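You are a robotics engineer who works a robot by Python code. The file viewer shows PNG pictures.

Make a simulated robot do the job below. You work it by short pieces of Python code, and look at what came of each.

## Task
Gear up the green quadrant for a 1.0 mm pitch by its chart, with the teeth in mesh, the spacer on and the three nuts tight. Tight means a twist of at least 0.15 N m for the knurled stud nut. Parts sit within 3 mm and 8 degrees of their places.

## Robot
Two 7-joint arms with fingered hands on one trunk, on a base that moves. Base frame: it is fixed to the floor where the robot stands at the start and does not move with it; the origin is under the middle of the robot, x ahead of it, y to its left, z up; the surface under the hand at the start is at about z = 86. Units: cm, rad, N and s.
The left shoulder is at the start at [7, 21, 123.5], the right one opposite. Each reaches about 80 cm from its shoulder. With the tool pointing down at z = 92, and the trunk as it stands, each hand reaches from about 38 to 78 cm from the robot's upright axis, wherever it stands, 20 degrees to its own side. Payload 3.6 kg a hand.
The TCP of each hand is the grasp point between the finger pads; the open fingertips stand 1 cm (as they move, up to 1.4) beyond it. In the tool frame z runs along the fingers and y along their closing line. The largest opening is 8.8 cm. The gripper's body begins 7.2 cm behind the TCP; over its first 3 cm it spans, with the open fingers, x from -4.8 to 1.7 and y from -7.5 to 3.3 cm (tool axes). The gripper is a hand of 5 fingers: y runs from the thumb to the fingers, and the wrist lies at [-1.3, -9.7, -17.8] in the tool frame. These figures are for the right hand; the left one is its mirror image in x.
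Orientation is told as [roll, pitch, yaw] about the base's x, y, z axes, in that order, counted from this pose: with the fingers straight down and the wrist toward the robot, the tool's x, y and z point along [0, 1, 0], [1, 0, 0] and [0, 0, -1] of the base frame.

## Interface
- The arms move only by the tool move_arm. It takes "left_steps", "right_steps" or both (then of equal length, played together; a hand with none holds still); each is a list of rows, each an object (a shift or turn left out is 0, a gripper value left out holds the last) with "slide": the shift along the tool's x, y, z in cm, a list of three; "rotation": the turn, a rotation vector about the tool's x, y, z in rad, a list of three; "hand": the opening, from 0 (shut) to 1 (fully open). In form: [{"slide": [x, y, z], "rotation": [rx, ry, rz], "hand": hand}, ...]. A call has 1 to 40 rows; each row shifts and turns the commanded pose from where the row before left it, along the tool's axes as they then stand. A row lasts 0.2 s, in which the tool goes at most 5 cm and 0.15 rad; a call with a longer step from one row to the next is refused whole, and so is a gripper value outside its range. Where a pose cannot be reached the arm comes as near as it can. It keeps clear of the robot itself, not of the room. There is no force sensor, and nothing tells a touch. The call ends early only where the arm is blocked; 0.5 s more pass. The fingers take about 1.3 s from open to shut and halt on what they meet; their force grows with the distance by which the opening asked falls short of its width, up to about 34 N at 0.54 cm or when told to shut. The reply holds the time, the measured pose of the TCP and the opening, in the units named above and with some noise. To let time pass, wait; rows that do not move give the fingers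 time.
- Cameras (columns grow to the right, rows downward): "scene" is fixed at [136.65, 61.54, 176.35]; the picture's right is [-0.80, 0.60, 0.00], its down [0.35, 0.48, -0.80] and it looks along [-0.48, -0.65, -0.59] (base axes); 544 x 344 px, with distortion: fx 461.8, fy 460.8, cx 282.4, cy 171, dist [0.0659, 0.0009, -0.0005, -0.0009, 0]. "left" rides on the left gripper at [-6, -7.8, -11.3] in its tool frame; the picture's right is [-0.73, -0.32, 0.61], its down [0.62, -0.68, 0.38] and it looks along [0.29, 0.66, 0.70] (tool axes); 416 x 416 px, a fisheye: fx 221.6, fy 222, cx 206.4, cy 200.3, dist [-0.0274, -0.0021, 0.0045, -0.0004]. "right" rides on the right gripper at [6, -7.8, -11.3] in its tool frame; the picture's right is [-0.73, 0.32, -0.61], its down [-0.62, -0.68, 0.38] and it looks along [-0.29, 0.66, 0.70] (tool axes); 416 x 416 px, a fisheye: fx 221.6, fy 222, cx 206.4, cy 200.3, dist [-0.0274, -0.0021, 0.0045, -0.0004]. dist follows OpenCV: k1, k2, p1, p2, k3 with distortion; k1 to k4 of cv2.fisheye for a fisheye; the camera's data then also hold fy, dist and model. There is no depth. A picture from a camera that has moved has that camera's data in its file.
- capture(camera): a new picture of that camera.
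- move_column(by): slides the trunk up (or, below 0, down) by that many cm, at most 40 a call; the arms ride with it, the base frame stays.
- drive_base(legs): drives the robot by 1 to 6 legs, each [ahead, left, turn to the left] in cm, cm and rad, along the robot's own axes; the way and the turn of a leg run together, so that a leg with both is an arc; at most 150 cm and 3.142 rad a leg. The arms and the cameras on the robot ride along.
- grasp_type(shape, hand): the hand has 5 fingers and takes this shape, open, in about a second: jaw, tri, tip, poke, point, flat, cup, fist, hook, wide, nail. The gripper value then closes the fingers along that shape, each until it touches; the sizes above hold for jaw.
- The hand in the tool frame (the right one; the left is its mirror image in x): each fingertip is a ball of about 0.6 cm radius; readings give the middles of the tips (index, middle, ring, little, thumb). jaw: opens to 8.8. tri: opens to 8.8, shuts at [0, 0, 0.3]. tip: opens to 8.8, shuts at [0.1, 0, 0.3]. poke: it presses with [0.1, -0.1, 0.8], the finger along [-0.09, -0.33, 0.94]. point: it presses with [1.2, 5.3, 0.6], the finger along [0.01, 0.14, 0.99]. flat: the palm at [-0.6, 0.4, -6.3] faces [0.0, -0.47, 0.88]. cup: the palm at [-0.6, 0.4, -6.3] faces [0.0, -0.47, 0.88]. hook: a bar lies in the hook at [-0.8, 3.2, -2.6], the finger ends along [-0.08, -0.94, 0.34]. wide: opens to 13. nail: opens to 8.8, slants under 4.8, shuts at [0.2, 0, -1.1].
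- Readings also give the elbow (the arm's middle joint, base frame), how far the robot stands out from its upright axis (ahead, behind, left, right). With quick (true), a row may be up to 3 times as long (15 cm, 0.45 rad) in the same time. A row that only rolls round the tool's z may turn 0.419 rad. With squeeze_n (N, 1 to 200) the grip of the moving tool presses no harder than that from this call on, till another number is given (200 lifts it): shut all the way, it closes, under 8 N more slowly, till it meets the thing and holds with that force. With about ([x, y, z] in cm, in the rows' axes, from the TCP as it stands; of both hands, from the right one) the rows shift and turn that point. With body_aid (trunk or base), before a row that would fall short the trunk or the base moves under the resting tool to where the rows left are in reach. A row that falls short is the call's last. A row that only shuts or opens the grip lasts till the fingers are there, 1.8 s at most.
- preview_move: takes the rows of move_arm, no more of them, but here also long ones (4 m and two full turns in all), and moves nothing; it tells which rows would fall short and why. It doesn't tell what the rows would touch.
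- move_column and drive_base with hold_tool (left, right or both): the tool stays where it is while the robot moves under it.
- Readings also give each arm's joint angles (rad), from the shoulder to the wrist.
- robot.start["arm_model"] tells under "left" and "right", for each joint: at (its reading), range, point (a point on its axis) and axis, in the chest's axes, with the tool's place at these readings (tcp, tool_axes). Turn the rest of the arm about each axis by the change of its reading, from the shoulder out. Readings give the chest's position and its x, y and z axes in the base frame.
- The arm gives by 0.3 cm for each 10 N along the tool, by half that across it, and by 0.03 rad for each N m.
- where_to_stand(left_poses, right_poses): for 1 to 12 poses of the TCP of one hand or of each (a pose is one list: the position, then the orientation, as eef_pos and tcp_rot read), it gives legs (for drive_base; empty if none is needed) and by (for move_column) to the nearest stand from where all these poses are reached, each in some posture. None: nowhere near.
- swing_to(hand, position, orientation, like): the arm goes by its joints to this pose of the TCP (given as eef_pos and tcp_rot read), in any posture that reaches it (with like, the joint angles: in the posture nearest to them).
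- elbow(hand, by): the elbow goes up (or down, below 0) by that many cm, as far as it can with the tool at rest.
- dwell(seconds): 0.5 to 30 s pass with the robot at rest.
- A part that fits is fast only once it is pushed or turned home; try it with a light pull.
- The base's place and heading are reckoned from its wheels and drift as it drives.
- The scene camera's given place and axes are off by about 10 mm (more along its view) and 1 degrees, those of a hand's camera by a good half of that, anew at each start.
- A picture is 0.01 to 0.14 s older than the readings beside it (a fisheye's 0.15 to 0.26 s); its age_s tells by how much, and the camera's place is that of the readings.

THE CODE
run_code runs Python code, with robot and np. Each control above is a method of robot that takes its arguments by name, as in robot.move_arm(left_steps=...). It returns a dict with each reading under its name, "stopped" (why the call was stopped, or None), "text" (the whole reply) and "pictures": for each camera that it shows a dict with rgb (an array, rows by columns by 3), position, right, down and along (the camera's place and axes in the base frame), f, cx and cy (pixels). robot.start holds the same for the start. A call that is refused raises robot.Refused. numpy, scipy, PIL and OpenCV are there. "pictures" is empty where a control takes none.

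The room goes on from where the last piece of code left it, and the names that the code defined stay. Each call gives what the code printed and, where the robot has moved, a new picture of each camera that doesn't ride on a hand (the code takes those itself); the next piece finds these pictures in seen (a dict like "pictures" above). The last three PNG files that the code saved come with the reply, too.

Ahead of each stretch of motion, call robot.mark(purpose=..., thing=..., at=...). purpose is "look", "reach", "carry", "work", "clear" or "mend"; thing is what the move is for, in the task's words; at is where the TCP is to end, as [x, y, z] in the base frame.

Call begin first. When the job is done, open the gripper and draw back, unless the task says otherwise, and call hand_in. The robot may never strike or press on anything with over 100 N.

Request:
begin()

```text
The code runs in /workdir/runs/start0.
clock: 0.0
left_eef_pos: [57.66, 10.91, 117.94]
left_tcp_rot: [0.001, 0.001, 0.002]
left_gripper_width: 8.77
left_shape: jaw
left_fingertips: [[-0.48, 4.86, 0.29], [0.94, 4.96, 0.34], [2.27, 4.94, -0.05], [3.63, 4.79, -1.6], [-0.04, -4.97, 0.05]]
left_joint angles: [1.864, 0.635, -1.569, 1.728, 1.255, -1.412, 1.119]
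left_elbow: [32.31, 36.63, 130.86]
right_eef_pos: [45.22, -34.62, 115.14]
right_tcp_rot: [0.0, 0.003, 0.0]
right_gripper_width: 8.77
right_shape: jaw
right_fingertips: [[0.52, 4.94, 0.2], [-0.97, 5.01, 0.28], [-2.27, 5.01, -0.08], [-3.62, 4.76, -1.6], [0.02, -4.99, 0.13]]
right_joint angles: [1.035, 1.461, -0.66, 2.166, -1.81, 1.407, -2.471]
right_elbow: [12.67, -51.2, 122.79]
trunk travel left (down, up): [-77.1, 16.9]
robot x, y, heading: [-0.29, 0.2, -0.001]
stands out: [64.0, 26.7, 43.0, 58.3]
chest position: [0.3, -0.18, 123.35]
chest axes: [[1.0, 0.0, -0.0025], [0.0, 1.0, 0.0009], [0.0025, -0.0009, 1.0]]
at 0 s; pictures: scene
```

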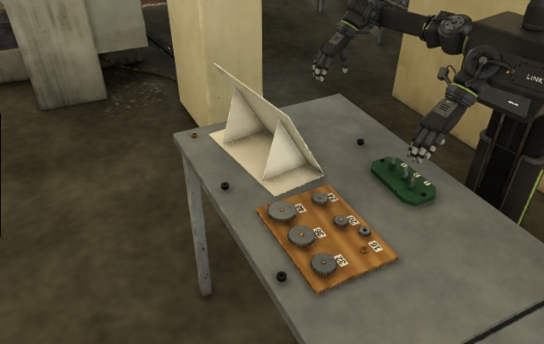

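```python
from PIL import Image
import cv2, json
print(robot.start.keys())
print(robot.start['arm_model'])
print([m for m in dir(robot) if not m.startswith('_')])
def save(p,name,s=2,crop=None):
    im=Image.fromarray(p['rgb'])
    if crop: im=im.crop(crop)
    im=im.resize((int(im.width*s),int(im.height*s)),Image.BICUBIC)
    im.save(name)
P={}
for c in ['scene','left','right']:
    r=robot.capture(camera=c)
    p=r['pictures'][c]; P[c]=p
    print(c,{k:v for k,v in p.items() if k!='rgb'})
    save(p,c+'.png',2.5)
print(r['text'])
```

```text
dict_keys(['stopped', 'text', 'clock', 'left_eef_pos', 'left_tcp_rot', 'left_gripper_width', 'left_shape', 'left_fingertips', 'left_joint angles', 'left_elbow', 'right_eef_pos', 'right_tcp_rot', 'right_gripper_width', 'right_shape', 'right_fingertips', 'right_joint angles', 'right_elbow', 'trunk travel left (down, up)', 'robot x, y, heading', 'stands out', 'chest position', 'chest axes', 'pictures', 'arm_model'])
{'left': {'at': [1.86471, 0.63443, -1.56905, 1.72823, 1.25437, -1.41284, 1.11876], 'range': [[-1.15192, 2.96706], [-0.40143, 2.56563], [-2.56563, 2.56563], [0.03491, 2.51327], [-2.86234, 2.86234], [-1.41372, 1.41372], [-3.00197, 3.00197]], 'point': [[6.69, 14.34, 0.02], [6.69, 21.14, 0.01], [13.77, 26.59, 2.17], [31.96, 36.98, 7.72], [38.52, 30.04, 9.75], [47.21, 12.45, 12.46], [50.54, 12.45, 8.08]], 'axis': [[0.0, -1.0, 0.0009], [-0.2921, 0.0008, 0.9564], [-0.7703, -0.593, -0.2347], [0.2931, -0.0023, -0.9561], [-0.4386, 0.8882, -0.1366], [-0.7162, -0.4373, -0.5439], [-0.6051, 0.0007, 0.7961]], 'slides': [False, False, False, False, False, False, False], 'tcp': [56.97, 11.18, -5.28], 'tool_axes': [[0.0, 1.0, -0.0009], [1.0, 0.0, 0.0041], [0.0041, -0.0009, -1.0]]}, 'right': {'at': [1.03515, 1.46084, -0.66008, 2.16595, -1.80921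, 1.40708, -2.47121], 'range': [[-1.15192, 2.96706], [-0.40143, 2.56563], [-2.56563, 2.56563], [0.03491, 2.51327], [-2.86234, 2.86234], [-1.41372, 1.41372], [-3.00197, 3.00197]], 'point': [[6.69, -14.13, 0.04], [6.69, -20.92, 0.05], [7.55, -30.07, -0.46], [12.28, -51.22, -0.56], [20.67, -47.79, 3.06], [34.82, -35.64, 9.75], [38.14, -35.65, 5.37]], 'axis': [[0.0, -1.0, 0.0009], [-0.5083, -0.0007, -0.8612], [0.0944, -0.994, -0.0549], [-0.3645, -0.0858, 0.9272], [0.7141, 0.6133, 0.3375], [-0.4946, 0.7832, -0.3767], [0.6051, -0.0007, -0.7961]], 'slides': [False, False, False, False, False, False, False], 'tcp': [44.58, -34.4, -8.0], 'tool_axes': [[-0.0001, 1.0, -0.0009], [1.0, 0.0001, 0.0042], [0.0042, -0.0009, -1.0]]}}
['Refused', 'start']
scene {'position': array([136.65,  61.54, 176.35]), 'right': array([-0.8032,  0.5957,  0.    ]), 'down': array([ 0.3537,  0.4769, -0.8046]), 'along': array([-0.4793, -0.6463, -0.5938]), 'f': 461.8, 'cx': 282.4, 'cy': 171.0, 'fy': 460.8, 'dist': array([ 0.0659,  0.0009, -0.0005, -0.0009,  0.    ]), 'model': 'radial', 'age_s': 0.085}
left {'position': array([ 49.77,   5.15, 129.25]), 'right': array([-0.323 , -0.7244, -0.6091]), 'down': array([-0.6816,  0.6246, -0.3813]), 'along': array([ 0.6565,  0.2921, -0.6954]), 'f': 221.6, 'cx': 206.4, 'cy': 200.3, 'fy': 222.0, 'dist': array([-0.0274, -0.0021,  0.0045, -0.0004]), 'model': 'fisheye', 'age_s': 0.244}
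right {'position': array([ 37.35, -28.72, 126.53]), 'right': array([ 0.3245, -0.7261,  0.6062]), 'down': array([-0.6818, -0.6238, -0.3822]), 'along': array([ 0.6557, -0.2893, -0.6975]), 'f': 221.6, 'cx': 206.4, 'cy': 200.3, 'fy': 222.0, 'dist': array([-0.0274, -0.0021,  0.0045, -0.0004]), 'model': 'fisheye', 'age_s': 0.195}
taken
at 0 s; pictures: scene.png, left.png, right.png
```

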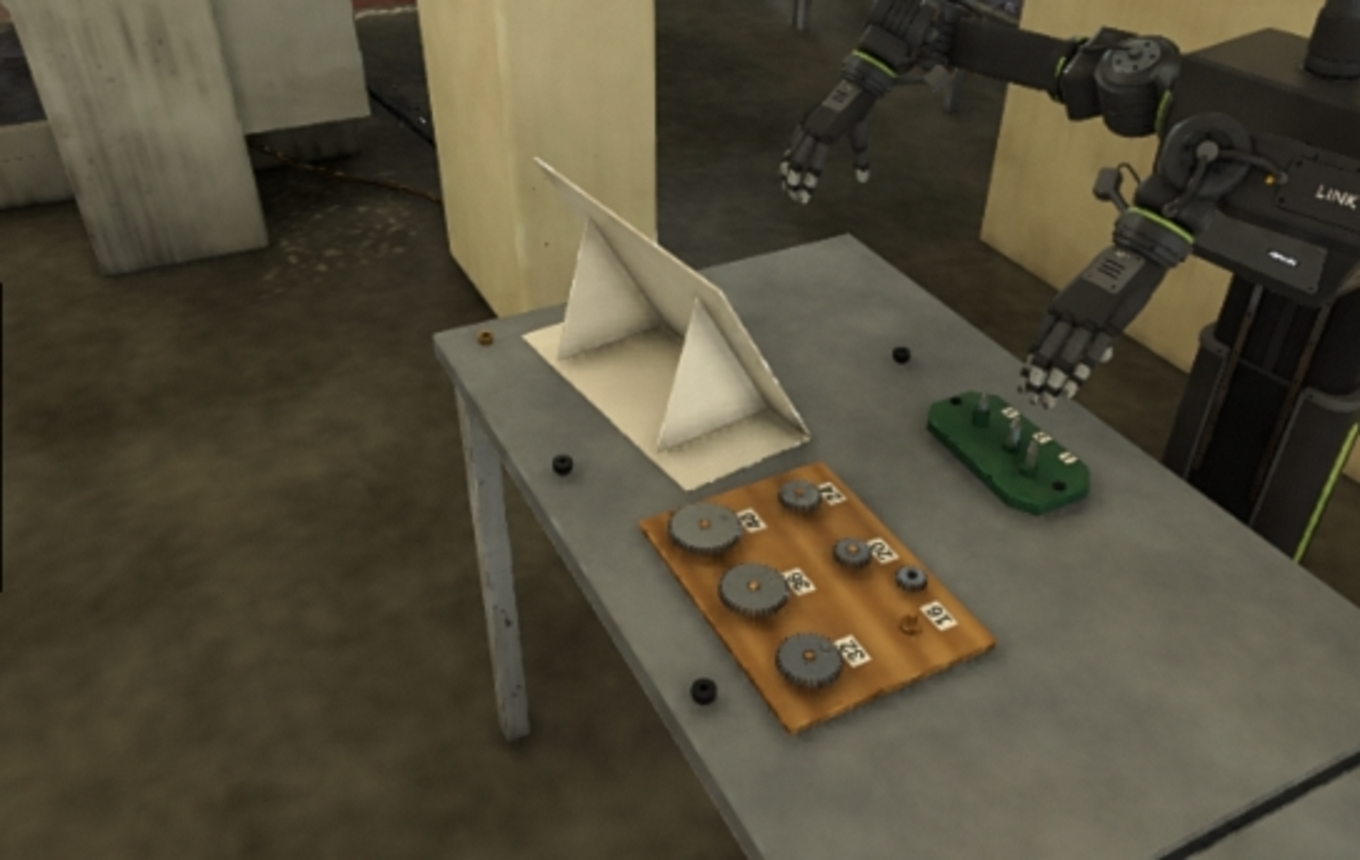

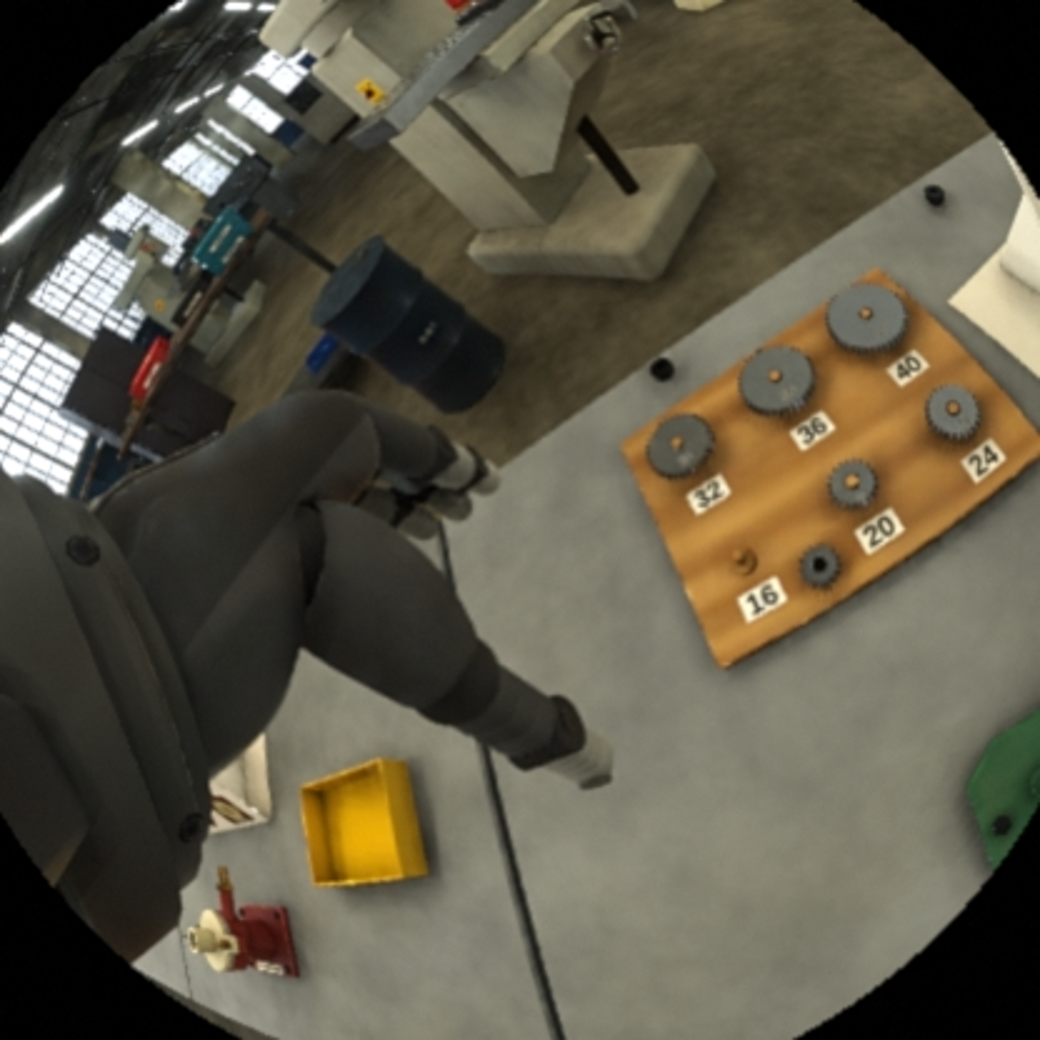

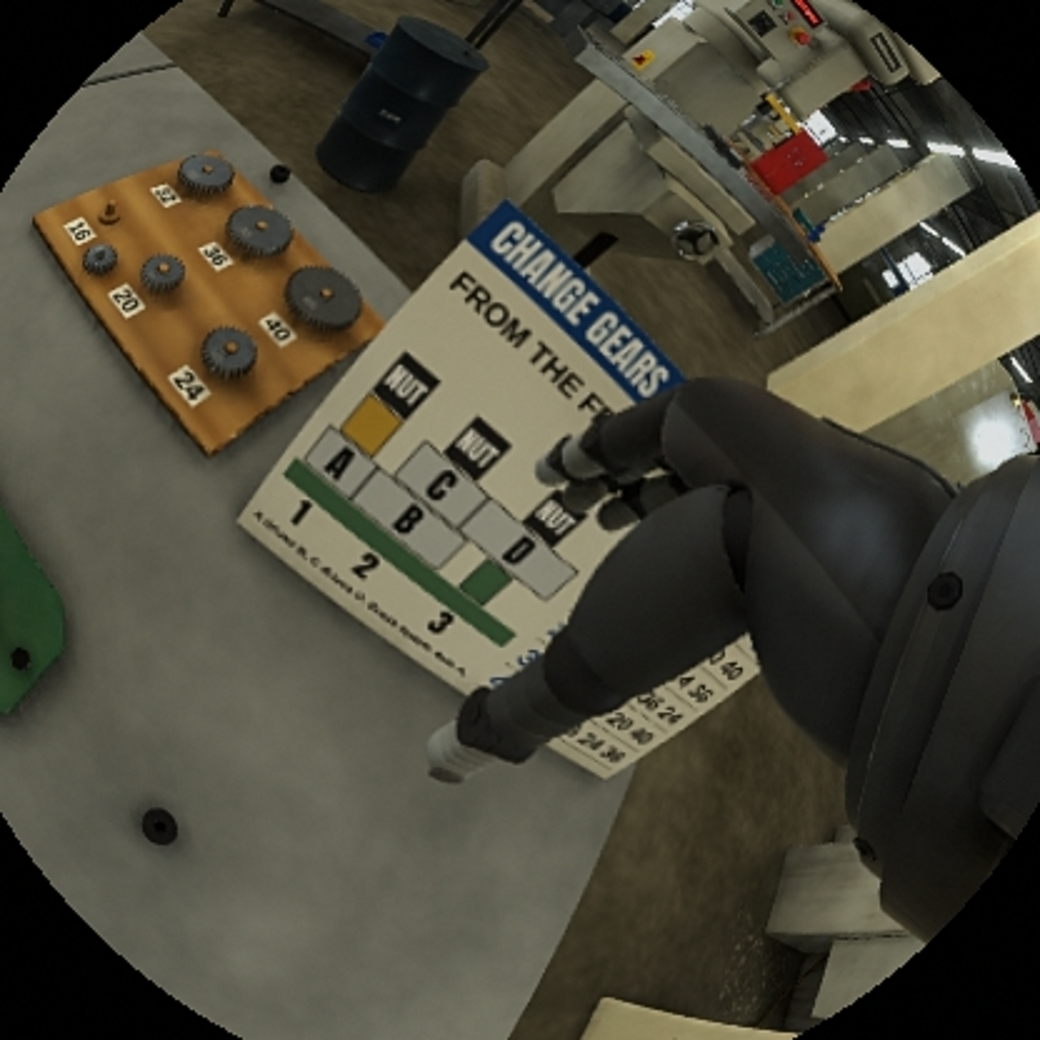

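```python
from scipy.spatial.transform import Rotation as Rot
R0=np.array([[0,1,0],[1,0,0],[0,0,-1]],float).T
def rpy2R(rpy): return Rot.from_euler('xyz',rpy).as_matrix()@R0
def R2rpy(R): return Rot.from_matrix(R@R0.T).as_euler('xyz')
def Kof(p): return np.array([[p['f'],0,p['cx']],[0,p['fy'],p['cy']],[0,0,1]])
def Rc(p):
    M=np.array([p['right'],p['down'],p['along']]).T
    u,s,vt=np.linalg.svd(M); return u@vt
def rays(p,uv):
    uv=np.array(uv,float).reshape(-1,2)
    if p['model']=='fisheye':
        x=(uv[:,0]-p['cx'])/p['f']; y=(uv[:,1]-p['cy'])/p['fy']
        td=np.hypot(x,y); k=p['dist']; t=td.copy()
        for i in range(20):
            t=td/(1+k[0]*t**2+k[1]*t**4+k[2]*t**6+k[3]*t**8)
        s=np.sin(t)/np.maximum(td,1e-9)
        d=np.c_[x*s,y*s,np.cos(t)]
    else:
        n=cv2.undistortPoints(uv.reshape(-1,1,2),Kof(p),np.array(p['dist'])).reshape(-1,2)
        d=np.c_[n,np.ones(len(n))]; d/=np.linalg.norm(d,axis=1)[:,None]
    return d@Rc(p).T
def proj(p,X):
    X=np.array(X,float).reshape(-1,3)
    c=(X-p['position'])@Rc(p)
    if p['model']=='fisheye':
        r=np.hypot(c[:,0],c[:,1]); t=np.arctan2(r,c[:,2]); k=p['dist']
        td=t*(1+k[0]*t**2+k[1]*t**4+k[2]*t**6+k[3]*t**8)
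        s=td/np.maximum(r,1e-9)
        return np.c_[p['f']*c[:,0]*s+p['cx'],p['fy']*c[:,1]*s+p['cy']]
    x=c[:,0]/c[:,2]; y=c[:,1]/c[:,2]; k1,k2,p1,p2,k3=p['dist']; r2=x*x+y*y
    f=1+k1*r2+k2*r2**2+k3*r2**3
    xd=x*f+2*p1*x*y+p2*(r2+2*x*x); yd=y*f+p1*(r2+2*y*y)+2*p2*x*y
    return np.c_[p['f']*xd+p['cx'],p['fy']*yd+p['cy']]
def onz(p,uv,z):
    d=rays(p,uv); t=(z-p['position'][2])/d[:,2]
    return p['position']+d*t[:,None]
def tri(obs):
    A=np.zeros((3,3)); b=np.zeros(3)
    for p,uv in obs:
        d=rays(p,uv)[0]; M=np.eye(3)-np.outer(d,d); A+=M; b+=M@p['position']
    X=np.linalg.solve(A,b)
    return X,[np.round(proj(p,X)[0]-np.array(uv),1) for p,uv in obs]
def ortho(p,x0,x1,y0,y1,z,s=20,name=None,grid=True):
    # top view: up=+x, left=+y
    xs=np.arange(x1,x0,-1/s); ys=np.arange(y1,y0,-1/s)
    Y,X=np.meshgrid(ys,xs)
    uv=proj(p,np.c_[X.ravel(),Y.ravel(),np.full(X.size,z)]).astype(np.float32)
    im=cv2.remap(p['rgb'],uv[:,0].reshape(X.shape),uv[:,1].reshape(X.shape),cv2.INTER_CUBIC)
    im=np.ascontiguousarray(im)
    if grid:
        st=5 if (x1-x0)>15 else 1
        for x in range(int(np.ceil(x0/st))*st,int(x1)+1,st):
            r=int(round((x1-x)*s)); cv2.line(im,(0,r),(12,r),(255,0,0),1); cv2.putText(im,str(x),(14,r+4),0,0.4,(255,255,0),1)
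            for y in range(int(np.ceil(y0/st))*st,int(y1)+1,st):
                c=int(round((y1-y)*s)); cv2.drawMarker(im,(c,r),(255,0,0),cv2.MARKER_CROSS,5,1)
        for y in range(int(np.ceil(y0/st))*st,int(y1)+1,st):
            c=int(round((y1-y)*s)); cv2.putText(im,str(y),(c-8,14),0,0.4,(255,255,0),1)
    if name: Image.fromarray(im).save(name)
    return im
def look(p,X,fov=0.5,n=900,up=(0,0,1),name=None):
    a=np.array(X,float)-p['position']; a/=np.linalg.norm(a)
    r=np.cross(a,up); r/=np.linalg.norm(r); d=np.cross(a,r)
    g=np.linspace(-1,1,n)*np.tan(fov/2); U,V=np.meshgrid(g,g)
    pts=p['position']+a+U.ravel()[:,None]*r+V.ravel()[:,None]*d
    uv=proj(p,pts).astype(np.float32)
    im=cv2.remap(p['rgb'],uv[:,0].reshape(U.shape),uv[:,1].reshape(U.shape),cv2.INTER_CUBIC)
    if name: Image.fromarray(im).save(name)
    return im
np.set_printoptions(precision=2,suppress=True,linewidth=150)
S,L,Rr=P['scene'],P['left'],P['right']
f=lambda u,v:((u+.5)/2.5-.5,(v+.5)/2.5-.5)
pts={'g32':[(S,f(809,656)),(L,f(677,442)),(Rr,f(208,169))],
'g36':[(S,f(754,586)),(L,f(775,376)),(Rr,f(261,226))],
'g40':[(S,f(704,524)),(L,f(866,313)),(Rr,f(326,293))],
'g24':[(S,f(800,494)),(L,f(954,408)),(Rr,f(231,348))],
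'g20':[(S,f(851,549)),(L,f(852,481)),(Rr,f(164,268))],
'g16':[(S,f(912,575)),(L,f(819,564)),(Rr,f(99,256))],
'nutFL':[(S,f(704,690)),(L,f(662,369)),(Rr,f(280,174))],
'nutFR':[(S,f(562,464)),(L,f(934,195))],
'nutN':[(S,f(901,354)),(Rr,f(159,826))],
'boltL':[(S,f(1059,486)),(L,f(1002,825))],
'boltR':[(S,f(955,401)),(Rr,f(20,658))],
'bc1':[(S,f(995,645)),(L,f(724,664)),(Rr,f(34,217))],
}
for k,o in pts.items(): print(k,*tri(o))
print(onz(S,[f(486,339)],86.5))
ortho(S,30,100,-60,40,86,10,'o1.png')
save(S,'q.png',10,(360,140,450,215))
look(Rr,[75,-22,95],1.1,name='chart.png')
```

```text
g32 [80.57  4.76 89.11] [array([4.1, 2.1]), array([ 1.6, -2.6]), array([ 1.8, -0.3])]
g36 [79.01 -6.11 89.1 ] [array([3.6, 2.6]), array([ 1.6, -2.7]), array([ 2. , -0.5])]
g40 [ 77.54 -17.05  89.17] [array([3.4, 3.1]), array([ 1.2, -3. ]), array([ 2.3, -0.3])]
g24 [ 65.08 -15.28  88.93] [array([2.6, 2.1]), array([ 1.6, -2.8]), array([ 1.6, -0.5])]
g20 [66.63 -4.45 89.07] [array([3.5, 2.1]), array([ 2.2, -3.2]), array([ 1.8, -0.7])]
g16 [63.37  1.73 88.24] [array([3.2, 1.6]), array([ 2.6, -2.3]), array([ 1.8, -1. ])]
nutFL [90.64  0.94 87.14] [array([4.5, 3. ]), array([ 1.4, -2.5]), array([ 2. , -0.4])]
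nutFR [ 84.2  -38.1   87.33] [array([2. , 3.7]), array([ 0.8, -4.1])]
nutN [ 32.47 -32.42  87.88] [array([0.8, 0.1]), array([ 1.6, -0.2])]
boltL [39.    0.97 88.89] [array([1.7, 0.2]), array([ 1.2, -2.8])]
boltR [ 35.7  -19.14  88.65] [array([ 0.9, -0.1]), array([ 1.5, -0.1])]
bc1 [62.17 12.71 86.53] [array([3.1, 0.3]), array([ 1. , -1.2]), array([ 1.7, -0. ])]
[[ 76.9  -73.09  86.5 ]]
at 0 s; pictures: o1.png, q.png, chart.png
```

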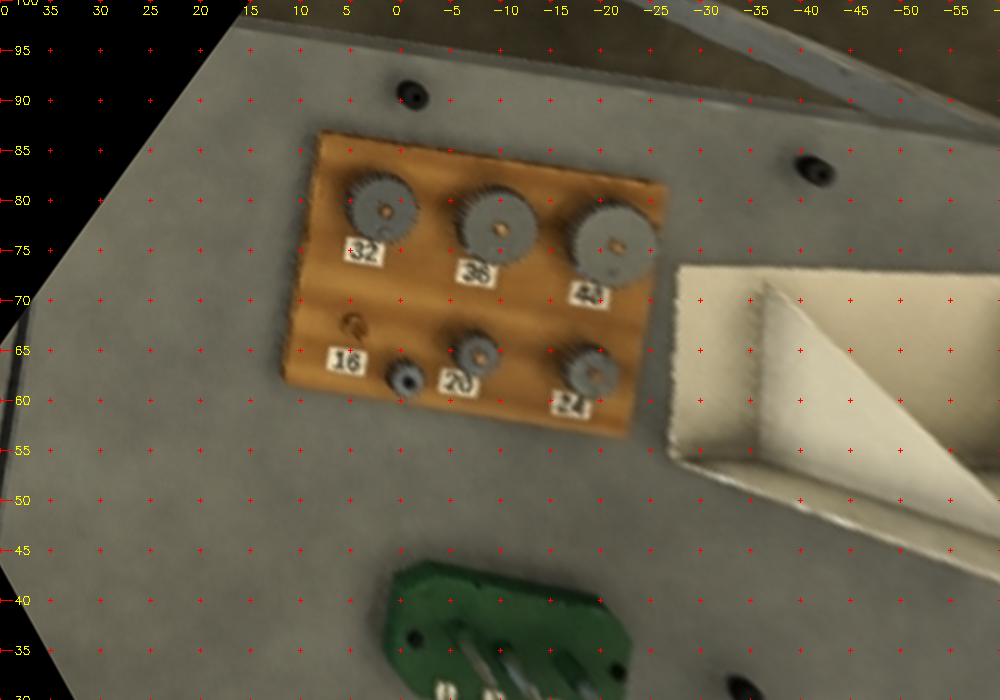

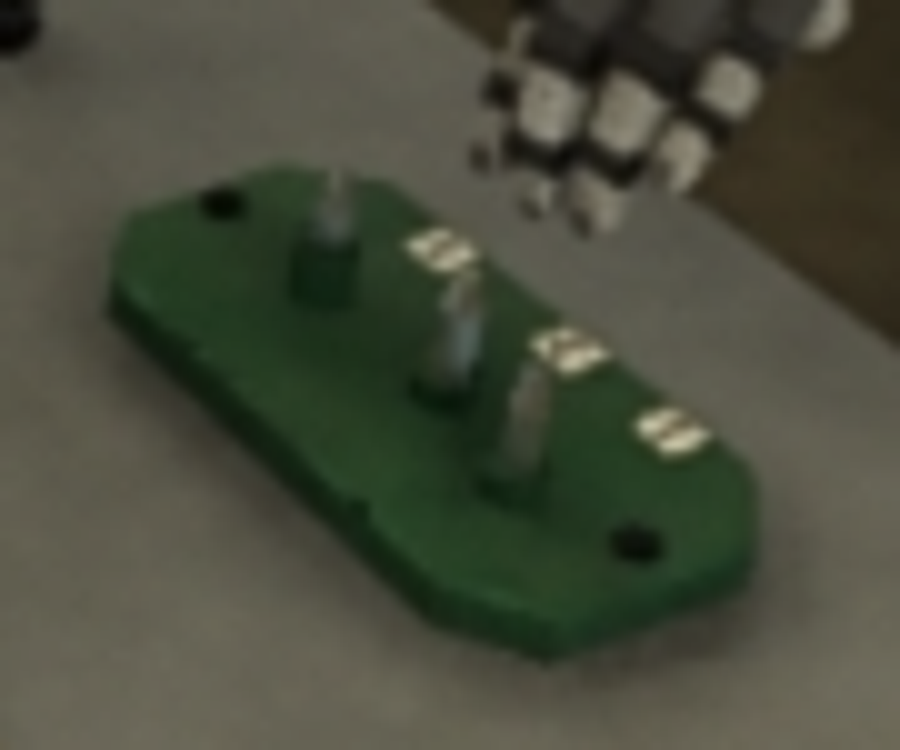

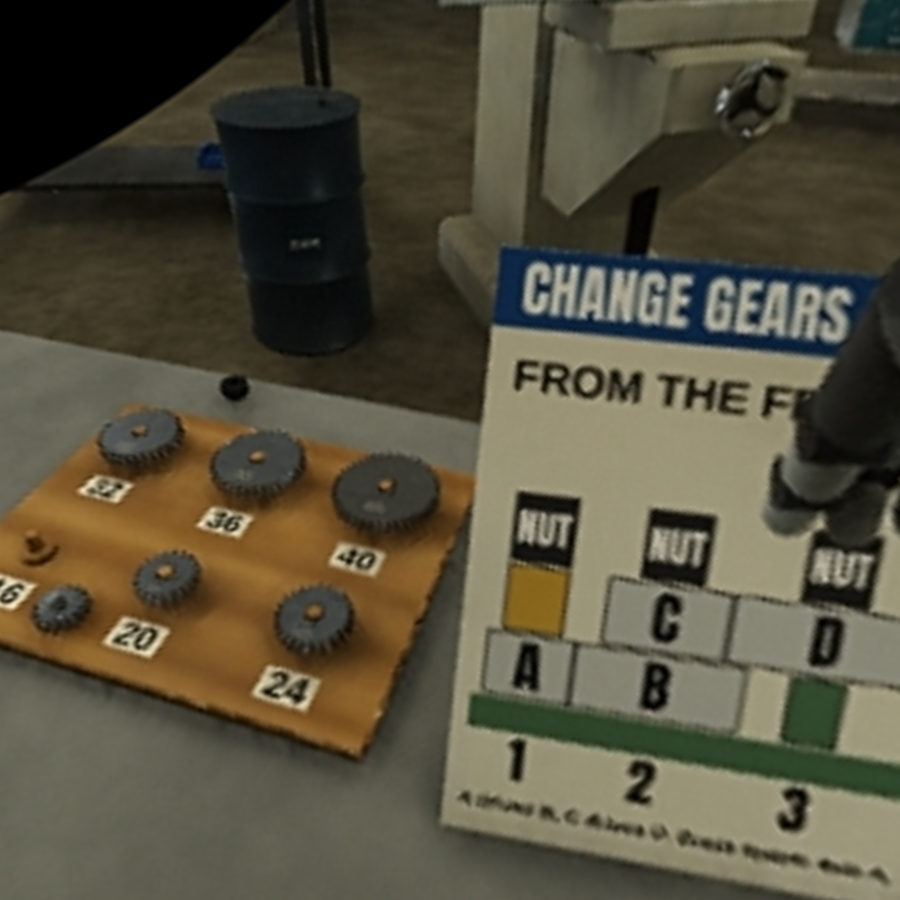

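```python
c={'TL':[(S,f(723,292)),(Rr,f(507,199))],'BL':[(S,f(808,437)),(Rr,f(238,521))],
 'tableNR':None}
TL=tri(c['TL']);BL=tri(c['BL']);print(TL,BL)
print(onz(Rr,[f(606,778)],86.6), onz(S,[f(535,157)],TL[0][2]))
print('table corners',onz(S,[f(434,335),f(848,235),f(1360,610),f(760,860)],86))
print('base of chart',onz(S,[f(522,336),f(688,489)],86.3))
print('studs base',onz(S,[(360+513/10,140+485/10),(360+445/10,140+385/10),(360+326/10,140+290/10)],88))
CAM={'right':(np.array([6,-7.8,-11.3]),np.array([[-0.73,0.32,-0.61],[-0.62,-0.68,0.38],[-0.29,0.66,0.70]])),
     'left':(np.array([-6,-7.8,-11.3]),np.array([[-0.73,-0.32,0.61],[0.62,-0.68,0.38],[0.29,0.66,0.70]]))}
def simcam(hand,pos,rpy):
    R=rpy2R(rpy); o,A=CAM[hand]; p=dict(P[hand])
    p['position']=np.array(pos)+R@o; p['right'],p['down'],p['along']=[R@a for a in A]
    return p
BR=onz(Rr,[f(606,778)],86.6)[0]; TR=BR+TL[0]-BL[0]
for pos,rpy in [([42,-40,115],[0,0,-0.7]),([42,-45,115],[0,0,-0.8]),([40,-48,112],[0,0,-0.6]),([40,-50,112],[0,-0.2,-0.9])]:
    p=simcam('right',pos,rpy); print(pos,rpy,p['position'],(proj(p,[TL[0],TR,BR,BL[0]])*2.5).round().tolist())
```

```text
(array([ 69.04, -25.96, 112.85]), [array([1.5, 1.5]), array([ 3.8, -0.1])]) (array([ 54.79, -25.84,  86.9 ]), [array([2. , 0.7]), array([ 3.4, -0.1])])
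[[ 54.1  -66.89  86.6 ]] [[ 67.21 -70.97 112.85]]
table corners [[ 82.17 -79.33  86.  ]
 [ 11.41 -67.01  86.  ]
 [ 27.21  31.08  86.  ]
 [ 97.72  16.83  86.  ]]
base of chart [[ 72.14 -71.01  86.3 ]
 [ 73.29 -27.75  86.3 ]]
studs base [[ 39.11  -3.95  88.  ]
 [ 36.91  -8.58  88.  ]
 [ 36.09 -14.28  88.  ]]
[42, -40, 115] [0, 0, -0.7] [ 39.9  -30.39 126.3 ] [[151.0, 57.0], [674.0, 267.0], [522.0, 535.0], [75.0, 518.0]]
[42, -45, 115] [0, 0, -0.8] [ 40.87 -35.22 126.3 ] [[8.0, 59.0], [606.0, 215.0], [466.0, 514.0], [-2.0, 543.0]]
[40, -48, 112] [0, 0, -0.6] [ 36.95 -38.64 123.3 ] [[108.0, -26.0], [663.0, 222.0], [486.0, 523.0], [-2.0, 441.0]]
[40, -50, 112] [0, -0.2, -0.9] [ 38.55 -38.52 121.53] [[-119.0, 13.0], [487.0, 182.0], [365.0, 529.0], [-141.0, 585.0]]
at 0 s; pictures: none, as the robot has not moved
```

```python
last=robot.start
CMD={h:(np.array(last[h+'_eef_pos'],float),rpy2R(last[h+'_tcp_rot'])) for h in ['left','right']}
def pose(h,r=None):
    r=r or last
    return np.array(r[h+'_eef_pos'],float),rpy2R(r[h+'_tcp_rot'])
def rows_from(p0,R0_,poses,hands=None):
    rows=[];p,R=p0,R0_
    for i,(q,Q) in enumerate(poses):
        row={'slide':(R.T@(q-p)).tolist(),'rotation':Rot.from_matrix(R.T@Q).as_rotvec().tolist()}
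        if hands is not None and hands[i] is not None: row['hand']=float(hands[i])
        rows.append(row);p,R=q,Q
    return rows
def path(p0,R0_,wps,v=4.0,w=0.13,ease=True,smooth=0):
    # wps: list of (pos, R); returns evenly timed poses with eased ends
    ps=[np.array(p0,float)]+[np.array(x[0],float) for x in wps]; Rs=[R0_]+[x[1] for x in wps]
    cost=[max(np.linalg.norm(ps[i+1]-ps[i])/v,Rot.from_matrix(Rs[i].T@Rs[i+1]).magnitude()/w,1e-6) for i in range(len(wps))]
    T=np.r_[0,np.cumsum(cost)]; tot=T[-1]
    if ease:
        n=int(np.ceil(tot))+1 if tot>1 else (2 if tot>0.5 else 1)
        wt=np.ones(n)
        if n>2: wt[0]=wt[-1]=0.5
        s=np.cumsum(wt)/wt.sum()*tot
    else:
        n=max(1,int(np.ceil(tot-1e-6))); s=np.arange(1,n+1)/n*tot
    def at(t):
        t=min(max(t,0),tot)
        i=min(np.searchsorted(T,t,side='right')-1,len(wps)-1); a=(t-T[i])/cost[i]
        return ps[i]+(ps[i+1]-ps[i])*a, Rs[i]@Rot.from_rotvec(Rot.from_matrix(Rs[i].T@Rs[i+1]).as_rotvec()*a).as_matrix()
    out=[]
    for t in s:
        q,Q=at(t)
        if smooth:
            hw=min(smooth,t,tot-t)
            if hw>1e-6: q=np.mean([at(t+d)[0] for d in np.linspace(-hw,hw,7)],axis=0)
        out.append((q,Q))
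    return out
def report(r,h):
    p,R=pose(h,r); cp,cR=CMD[h]
    print(h,'t',r['clock'],'pos',p,'rpy',np.round(r[h+'_tcp_rot'],3).tolist(),'err',p-cp,'rerr',np.round(Rot.from_matrix(R@cR.T).as_rotvec(),3).tolist(),'w',r[h+'_gripper_width'],'stop',r['stopped'])
    print('   q',r[h+'_joint angles'],'elbow',r[h+'_elbow'])
def W(pos,rpy): return (np.array(pos,float),rpy2R(rpy))
def play(h,poses,hands=None,verbose=True,**kw):
    global last
    for i in range(0,len(poses),40):
        pp=poses[i:i+40]
        rows=rows_from(*CMD[h],pp,None if hands is None else hands[i:i+40])
        r=robot.move_arm(**{h+'_steps':rows},**kw); last=r
        CMD[h]=pp[-1]
        if r['stopped']:
            print('STOPPED',r['text']); break
    if verbose: report(r,h)
    return r
def go(h,wps,hand=None,v=4.0,w=0.13,smooth=0,ease=True,**kw):
    poses=path(*CMD[h],wps,v,w,ease,smooth)
    hands=None if hand is None else [hand]*len(poses)
    return play(h,poses,hands,**kw)
def prev(h,wps,start=None):
    rows=rows_from(*CMD[h],wps)
    r=robot.preview_move(**{h+'_steps':rows}); print(r['text']); return r
def cap(c,name=None,s=2.5):
    global last
    r=robot.capture(camera=c); p=r['pictures'][c]
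    if name: save(p,name,s)
    return p
prev('right',[W([42,-45,115],[0,0,-0.8])])
robot.mark(purpose='look',thing='chart',at=[42,-45,115])
go('right',[W([42,-45,115],[0,0,-0.8])])
R1=cap('right','right.png')
look(R1,[61,-50,99],1.1,name='chart.png')
```

```text
right hand would fall short: row 1 (row 1: joint 6 at its end (1 is at the shoulder); short by 7.9 cm and 0.593 rad; another posture of the arm reaches the last pose; with body_aid the robot looks for a place from which the rows are in reach)
right fingertips at the last pose, as now bent (base frame): [[45.6, -48.0, 114.9], [44.7, -49.1, 114.8], [43.6, -50.1, 115.1], [42.6, -50.8, 116.7], [38.3, -41.3, 115.0]]
right t 3.8 pos [ 43.97 -38.03 115.26] rpy [0.004, -0.002, -0.285] err [1.97 6.97 0.26] rerr [0.002, -0.004, 0.515] w 8.77 stop None
   q [2.777, 1.546, -2.456, 2.199, -1.88, 1.419, -2.215] elbow [9.94, -51.92, 125.6]
at 4 s; pictures: scene, right.png, chart.png
```

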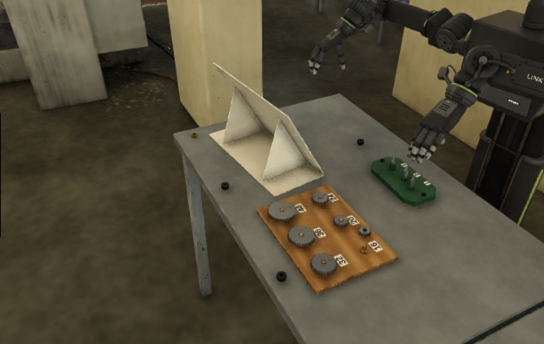

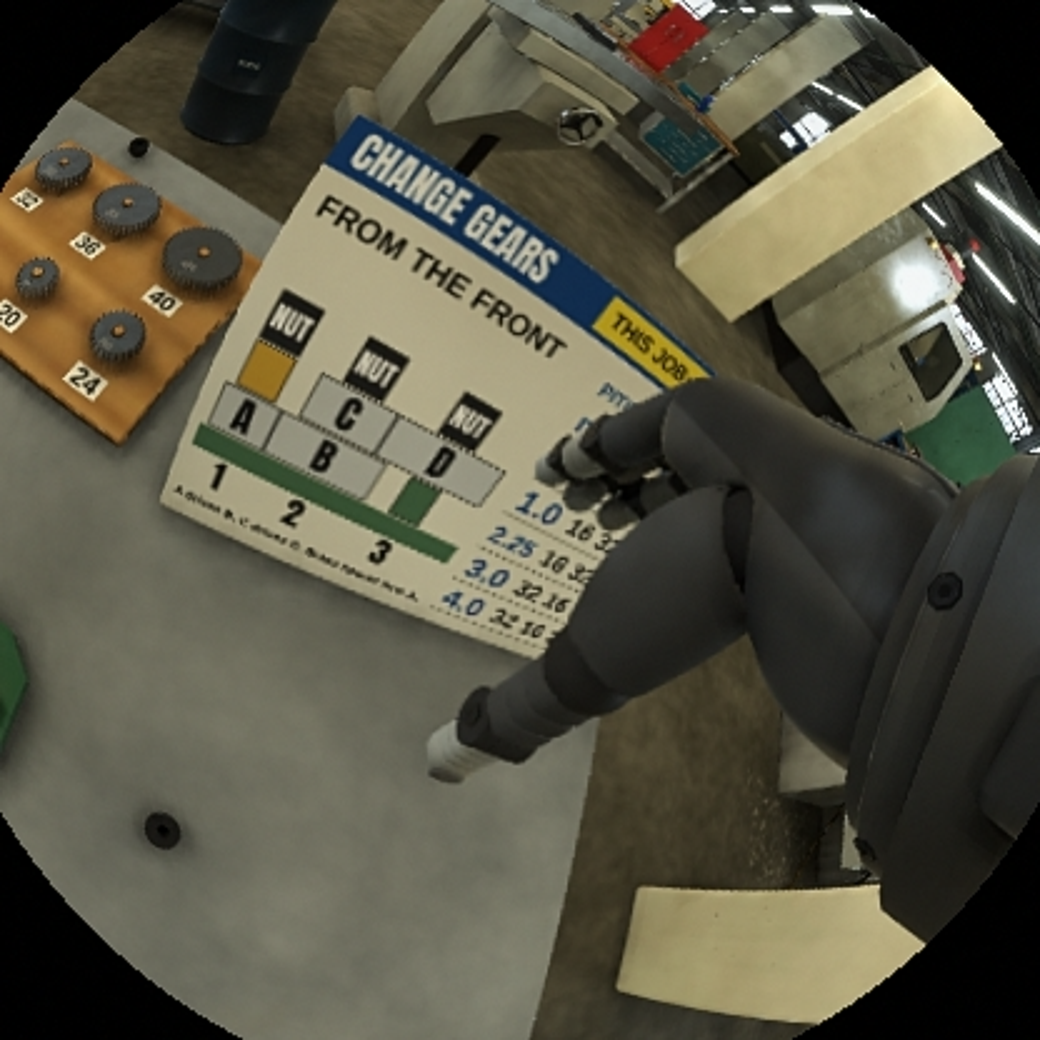

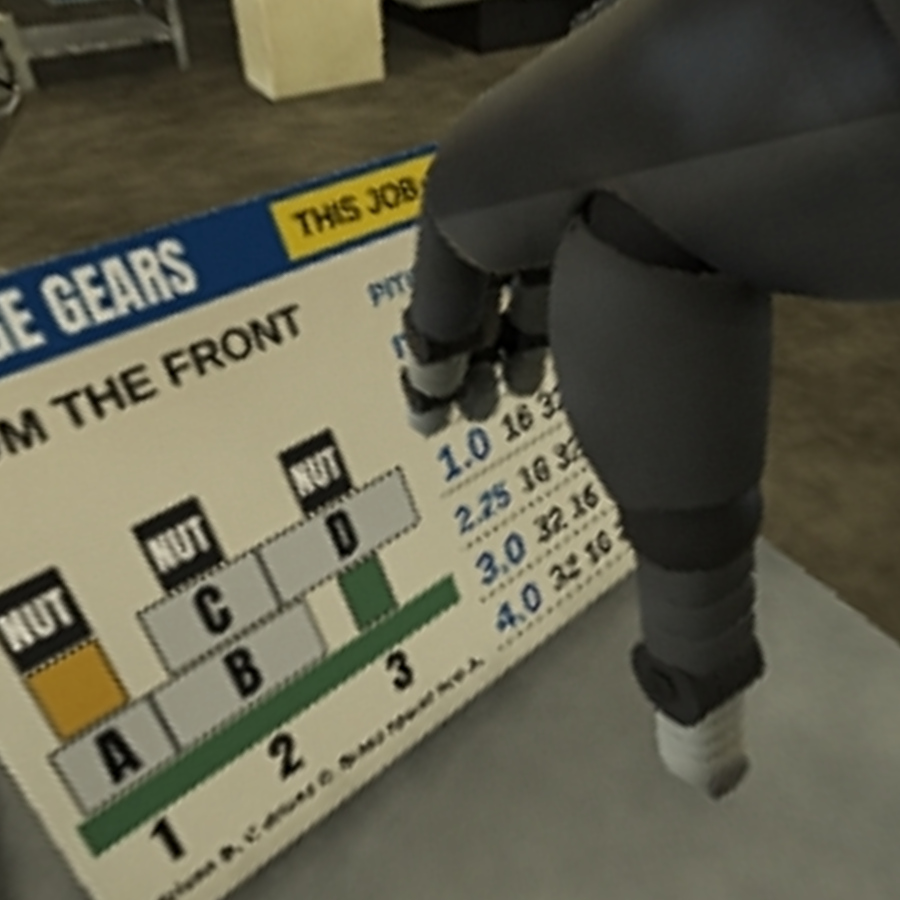

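```python
CMD['right']=pose('right')
a=ortho(S,-120,200,-260,100,0,2.5,None,False)
def gridf(im,x0,x1,y0,y1,s,st=50):
    im=np.ascontiguousarray(im)
    for x in range(int(np.ceil(x0/st))*st,int(x1)+1,st):
        r=int((x1-x)*s); cv2.line(im,(0,r),(im.shape[1],r),(255,0,0),1); cv2.putText(im,str(x),(2,r-2),0,0.5,(255,255,0),1)
    for y in range(int(np.ceil(y0/st))*st,int(y1)+1,st):
        c=int((y1-y)*s); cv2.line(im,(c,0),(c,im.shape[0]),(255,0,0),1); cv2.putText(im,str(y),(c+2,14),0,0.5,(255,255,0),1)
    return im
Image.fromarray(gridf(a,-120,200,-260,100,2.5)).save('o1.png')
a=ortho(R1,-100,300,-300,150,0,2,None,False)
Image.fromarray(gridf(a,-100,300,-300,150,2)).save('o2.png')
print('pillar1',onz(S,[f(450,252),f(497,316)],0),'pillar2',onz(S,[f(982,237),f(1188,372)],0),'leg',onz(S,[f(515,740)],0))
print('pillar1 R',onz(R1,[f(637,887),f(617,990),f(880,885)],0))
look(R1,[57,-42,89.5],0.8,name='chart.png')
```

```text
pillar1 [[   3.65 -256.7     0.  ]
 [  10.72 -212.22    0.  ]] pillar2 [[-141.98 -161.78    0.  ]
 [-126.38  -73.03    0.  ]] leg [[ 81.85 -72.61   0.  ]]
pillar1 R [[  17.65 -180.15   -0.  ]
 [ -21.23 -176.16    0.  ]
 [ -20.8  -465.53    0.  ]]
at 4 s; pictures: o1.png, o2.png, chart.png
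```

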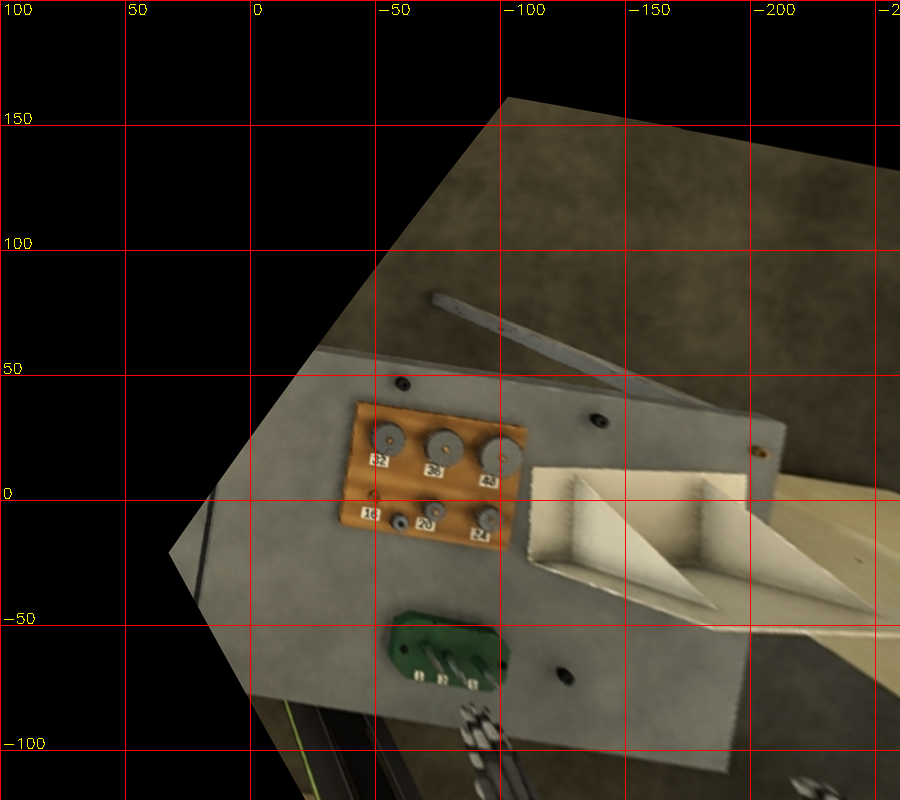

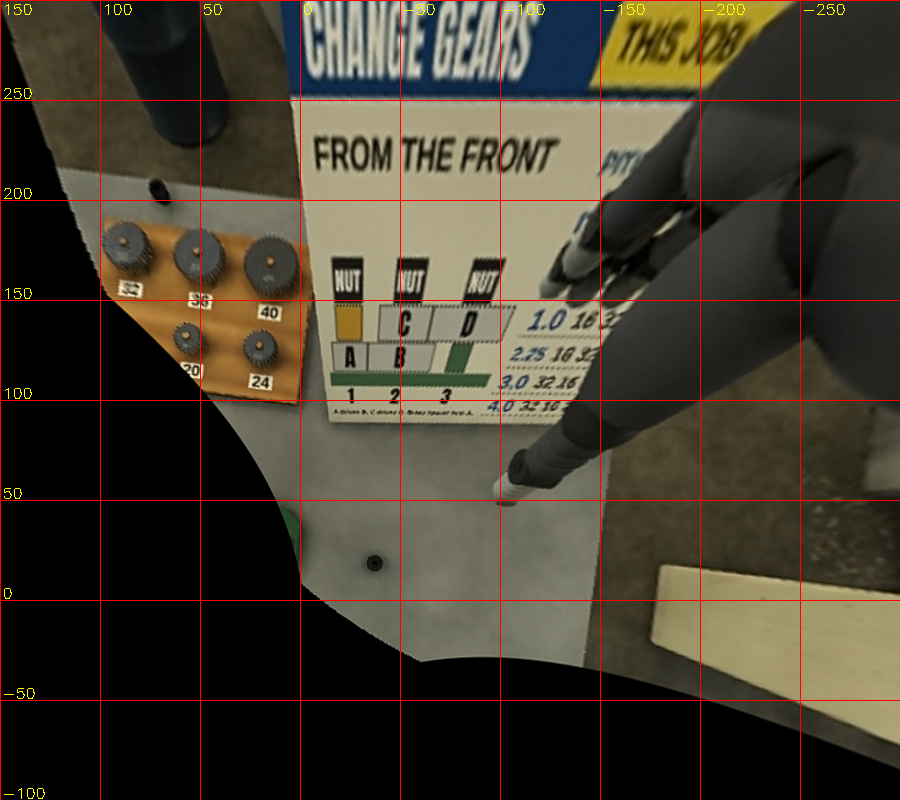

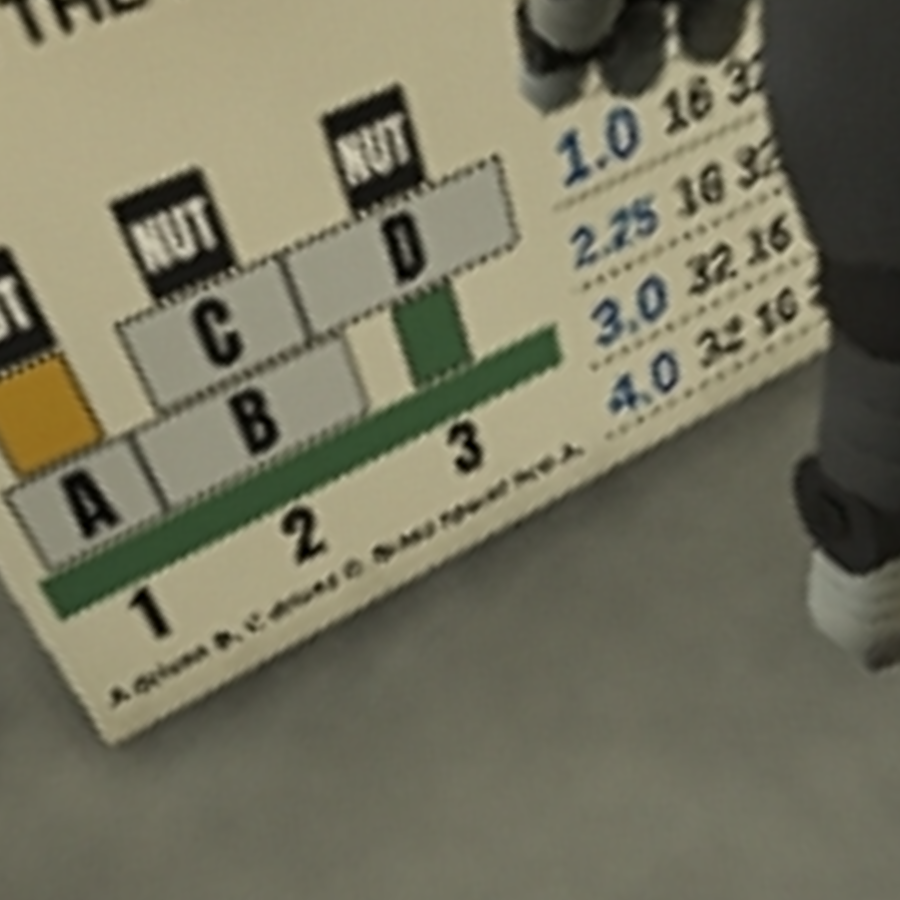

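```python
from scipy.optimize import least_squares
AM=robot.start['arm_model']
def rodr(a,t):
    K=np.array([[0,-a[2],a[1]],[a[2],0,-a[0]],[-a[1],a[0],0]]); return np.eye(3)+np.sin(t)*K+(1-np.cos(t))*K@K
MD={}
for h in AM:
    m=AM[h]; ax=np.array(m['axis']); ax/=np.linalg.norm(ax,axis=1)[:,None]
    u,s,vt=np.linalg.svd(np.array(m['tool_axes']).T)
    MD[h]=dict(at=np.array(m['at']),pt=np.array(m['point']),ax=ax,tcp=np.array(m['tcp']),R=u@vt,rng=np.array(m['range']))
def fk(h,q,full=False):
    m=MD[h]; R=np.eye(3); t=np.zeros(3); pts=[];axs=[]
    for i in range(7):
        pts.append(R@m['pt'][i]+t); axs.append(R@m['ax'][i])
        Ri=rodr(m['ax'][i],q[i]-m['at'][i]); t=t+R@(m['pt'][i]-Ri@m['pt'][i]); R=R@Ri
    if full: return R@m['tcp']+t,R@m['R'],np.array(pts),np.array(axs)
    return R@m['tcp']+t,R@m['R']
def ik(h,p,R,q0,it=60,marg=0.02,center=0.0):
    m=MD[h]; q=np.array(q0,float); lo=m['rng'][:,0]+marg; hi=m['rng'][:,1]-marg
    mid=(lo+hi)/2; half=(hi-lo)/2
    for k in range(it):
        pp,RR,pts,axs=fk(h,q,True)
        e=np.r_[(p-pp)/30,Rot.from_matrix(R@RR.T).as_rotvec()]
        if np.linalg.norm(e)<3e-4 and (center==0 or k>15): break
        J=np.vstack([np.cross(axs,pp-pts).T/30,axs.T])
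        free=np.ones(7,bool)
        for _ in range(3):
            Jf=J*free
            Jp=Jf.T@np.linalg.inv(Jf@Jf.T+1e-3*np.eye(6)); dq=Jp@e
            if center and k<15: dq+=(np.eye(7)-Jp@Jf)@(-center*((q-mid)/half)**5*free)
            bad=((q+dq>hi)&(dq>0)&(q>=hi-1e-6))|((q+dq<lo)&(dq<0)&(q<=lo+1e-6))
            if not (bad&free).any(): break
            free&=~bad
        n=np.abs(dq).max()
        if n>0.3: dq*=0.3/n
        q=np.clip(q+dq,lo,hi)
    pp,RR=fk(h,q)
    return q,np.linalg.norm(p-pp)+30*Rot.from_matrix(R@RR.T).magnitude()
print(fk('right',last['right_joint angles'])[0]+last['chest position'],last['right_eef_pos'],last['chest position'])
import time
def yawrange(h,rel,seeds):
    best=[]
    for q0 in seeds:
        y0=0.6 if h=='right' else -0.6
        q,e=ik(h,rel,rpy2R([0,0,y0]),q0,center=0.3)
        if e>0.1: continue
        out=[]
        for sg in (-1,1):
            qq=q.copy(); y=y0
            while abs(y-y0)<3.5:
                q2,e=ik(h,rel,rpy2R([0,0,y+sg*0.1]),qq,it=25,center=0.2)
                if e>0.1 or np.abs(q2-qq).max()>0.8: break
                qq=q2;y+=sg*0.1
            out.append(round(y,1))
        best.append((out,q.round(1).tolist()))
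    return best
t=time.time()
seedR=[robot.start['right_joint angles'],[1.86,0.63,1.57,1.73,-1.25,-1.41,-1.1],[1,0.5,0.5,1.5,-1,-1,0]]
seedL=[robot.start['left_joint angles']]
for dz in (0,8,16):
  for x,y in [(37,-9),(45,-9),(52,-9),(45,-20),(45,5)]:
    rel=np.array([x,y,93-123.4-dz])
    print(dz,x,y,'R',yawrange('right',rel,seedR[:2]),'L',[b[0] for b in yawrange('left',rel,seedL)])
print(time.time()-t)
```

```text
[ 43.55 -38.05 115.45] [43.97, -38.03, 115.26] [0.19, -0.17, 123.78]
0 37 -9 R [([-2.9, 1.3], [1.0, 0.9, -1.5, 2.4, -2.6, 1.1, -2.2])] L [[-3.4, 0.6]]
0 45 -9 R [([-2.2, 1.1], [1.2, 0.9, -1.6, 2.1, -2.4, 1.0, -2.3])] L [[-2.8, 0.8]]
0 52 -9 R [([-1.7, 0.9], [1.3, 0.8, -1.6, 1.9, -2.2, 0.9, -2.4])] L [[-2.3, 0.8]]
0 45 -20 R [([-2.3, 0.9], [1.0, 1.2, -1.4, 2.1, -2.2, 0.8, -2.6])] L [[-2.3, 0.1]]
0 45 5 R [([-1.2, 1.3], [1.4, 0.4, -1.8, 1.9, -2.4, 1.0, -1.9])] L [[-3.2, 1.8]]
8 37 -9 R [([0.6, 1.4], [0.7, 0.9, -1.4, 2.2, -2.8, 1.0, -2.2])] L [[-3.4, 0.5]]
8 45 -9 R [([-2.9, 1.2], [0.9, 0.8, -1.5, 2.0, -2.6, 0.9, -2.3])] L [[-2.8, 0.8]]
8 52 -9 R [([-1.7, 1.0], [1.1, 0.7, -1.7, 1.7, -2.4, 0.7, -2.4])] L [[-2.1, 0.8]]
8 45 -20 R [([-2.9, 0.9], [0.9, 1.1, -1.5, 2.0, -2.4, 0.7, -2.6])] L [[-2.1, 0.1]]
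8 45 5 R [([-1.2, 1.5], [1.2, 0.4, -1.8, 1.8, -2.6, 1.0, -2.0])] L [[-3.4, 1.6]]
16 37 -9 R [] L [[-3.2, 0.4]]
16 45 -9 R [([0.5, 1.4], [0.8, 0.7, -1.5, 1.8, -2.7, 0.7, -2.3])] L [[-2.4, 0.4]]
16 52 -9 R [([-1.7, 1.2], [1.0, 0.6, -1.7, 1.5, -2.5, 0.6, -2.4])] L [[-1.7, 0.7]]
16 45 -20 R [([0.3, 1.2], [0.8, 1.0, -1.5, 1.8, -2.6, 0.5, -2.5])] L [[-1.8, -0.0]]
16 45 5 R [([-1.1, 1.5], [1.0, 0.3, -1.8, 1.6, -2.8, 0.9, -2.0])] L [[-3.1, 0.8]]
17.105021953582764
at 4 s; pictures: none, as the robot has not moved
```

```python
S=cap('scene')
save(S,'q.png',5,(400,0,544,240))
for nm,lp,rp in [('g32+stud2 left',[[80.5,4.8,88.5,0,0,-0.2],[37,-8.6,93,0,0,-0.6]],None),
  ('g36+stud3 right',None,[[79,-6.1,88.5,0,0,0.2],[36,-14,93,0,0,0.5]]),
  ('nutFL left',[[90.6,1,87,0,0,-0.2]],None),('nutFL right',None,[[90.6,1,87,0,0,0.2]]),
  ('nutFL left tilt',[[90.6,1,87,0,-0.4,-0.2]],None)]:
    kw={}
    if lp: kw['left_poses']=lp
    if rp: kw['right_poses']=rp
    try: print(nm,robot.where_to_stand(**kw))
    except Exception as e: print(nm,e)
```

```text
g32+stud2 left {'stopped': None, 'text': 'legs: [[15.0, 7.5, 0.0], [0.0, 0.0, -0.524]]\nby: 0.0', 'legs': [[15.0, 7.5, 0.0], [0.0, 0.0, -0.524]], 'by': 0.0, 'pictures': {}}
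g36+stud3 right {'stopped': None, 'text': 'legs: [[15.0, 7.5, 0.0], [0.0, 0.0, 0.524]]\nby: 10.0', 'legs': [[15.0, 7.5, 0.0], [0.0, 0.0, 0.524]], 'by': 10.0, 'pictures': {}}
nutFL left {'stopped': None, 'text': 'legs: [[22.5, 0.0, 0.0], [0.0, 0.0, -0.262]]\nby: -10.0', 'legs': [[22.5, 0.0, 0.0], [0.0, 0.0, -0.262]], 'by': -10.0, 'pictures': {}}
nutFL right {'stopped': None, 'text': 'legs: [[15.0, 7.5, 0.0], [0.0, 0.0, 0.524]]\nby: -10.0', 'legs': [[15.0, 7.5, 0.0], [0.0, 0.0, 0.524]], 'by': -10.0, 'pictures': {}}
nutFL left tilt {'stopped': None, 'text': 'legs: [[22.5, 0.0, 0.0], [0.0, 0.0, -0.262]]\nby: -10.0', 'legs': [[22.5, 0.0, 0.0], [0.0, 0.0, -0.262]], 'by': -10.0, 'pictures': {}}
at 4 s; pictures: scene, q.png
```

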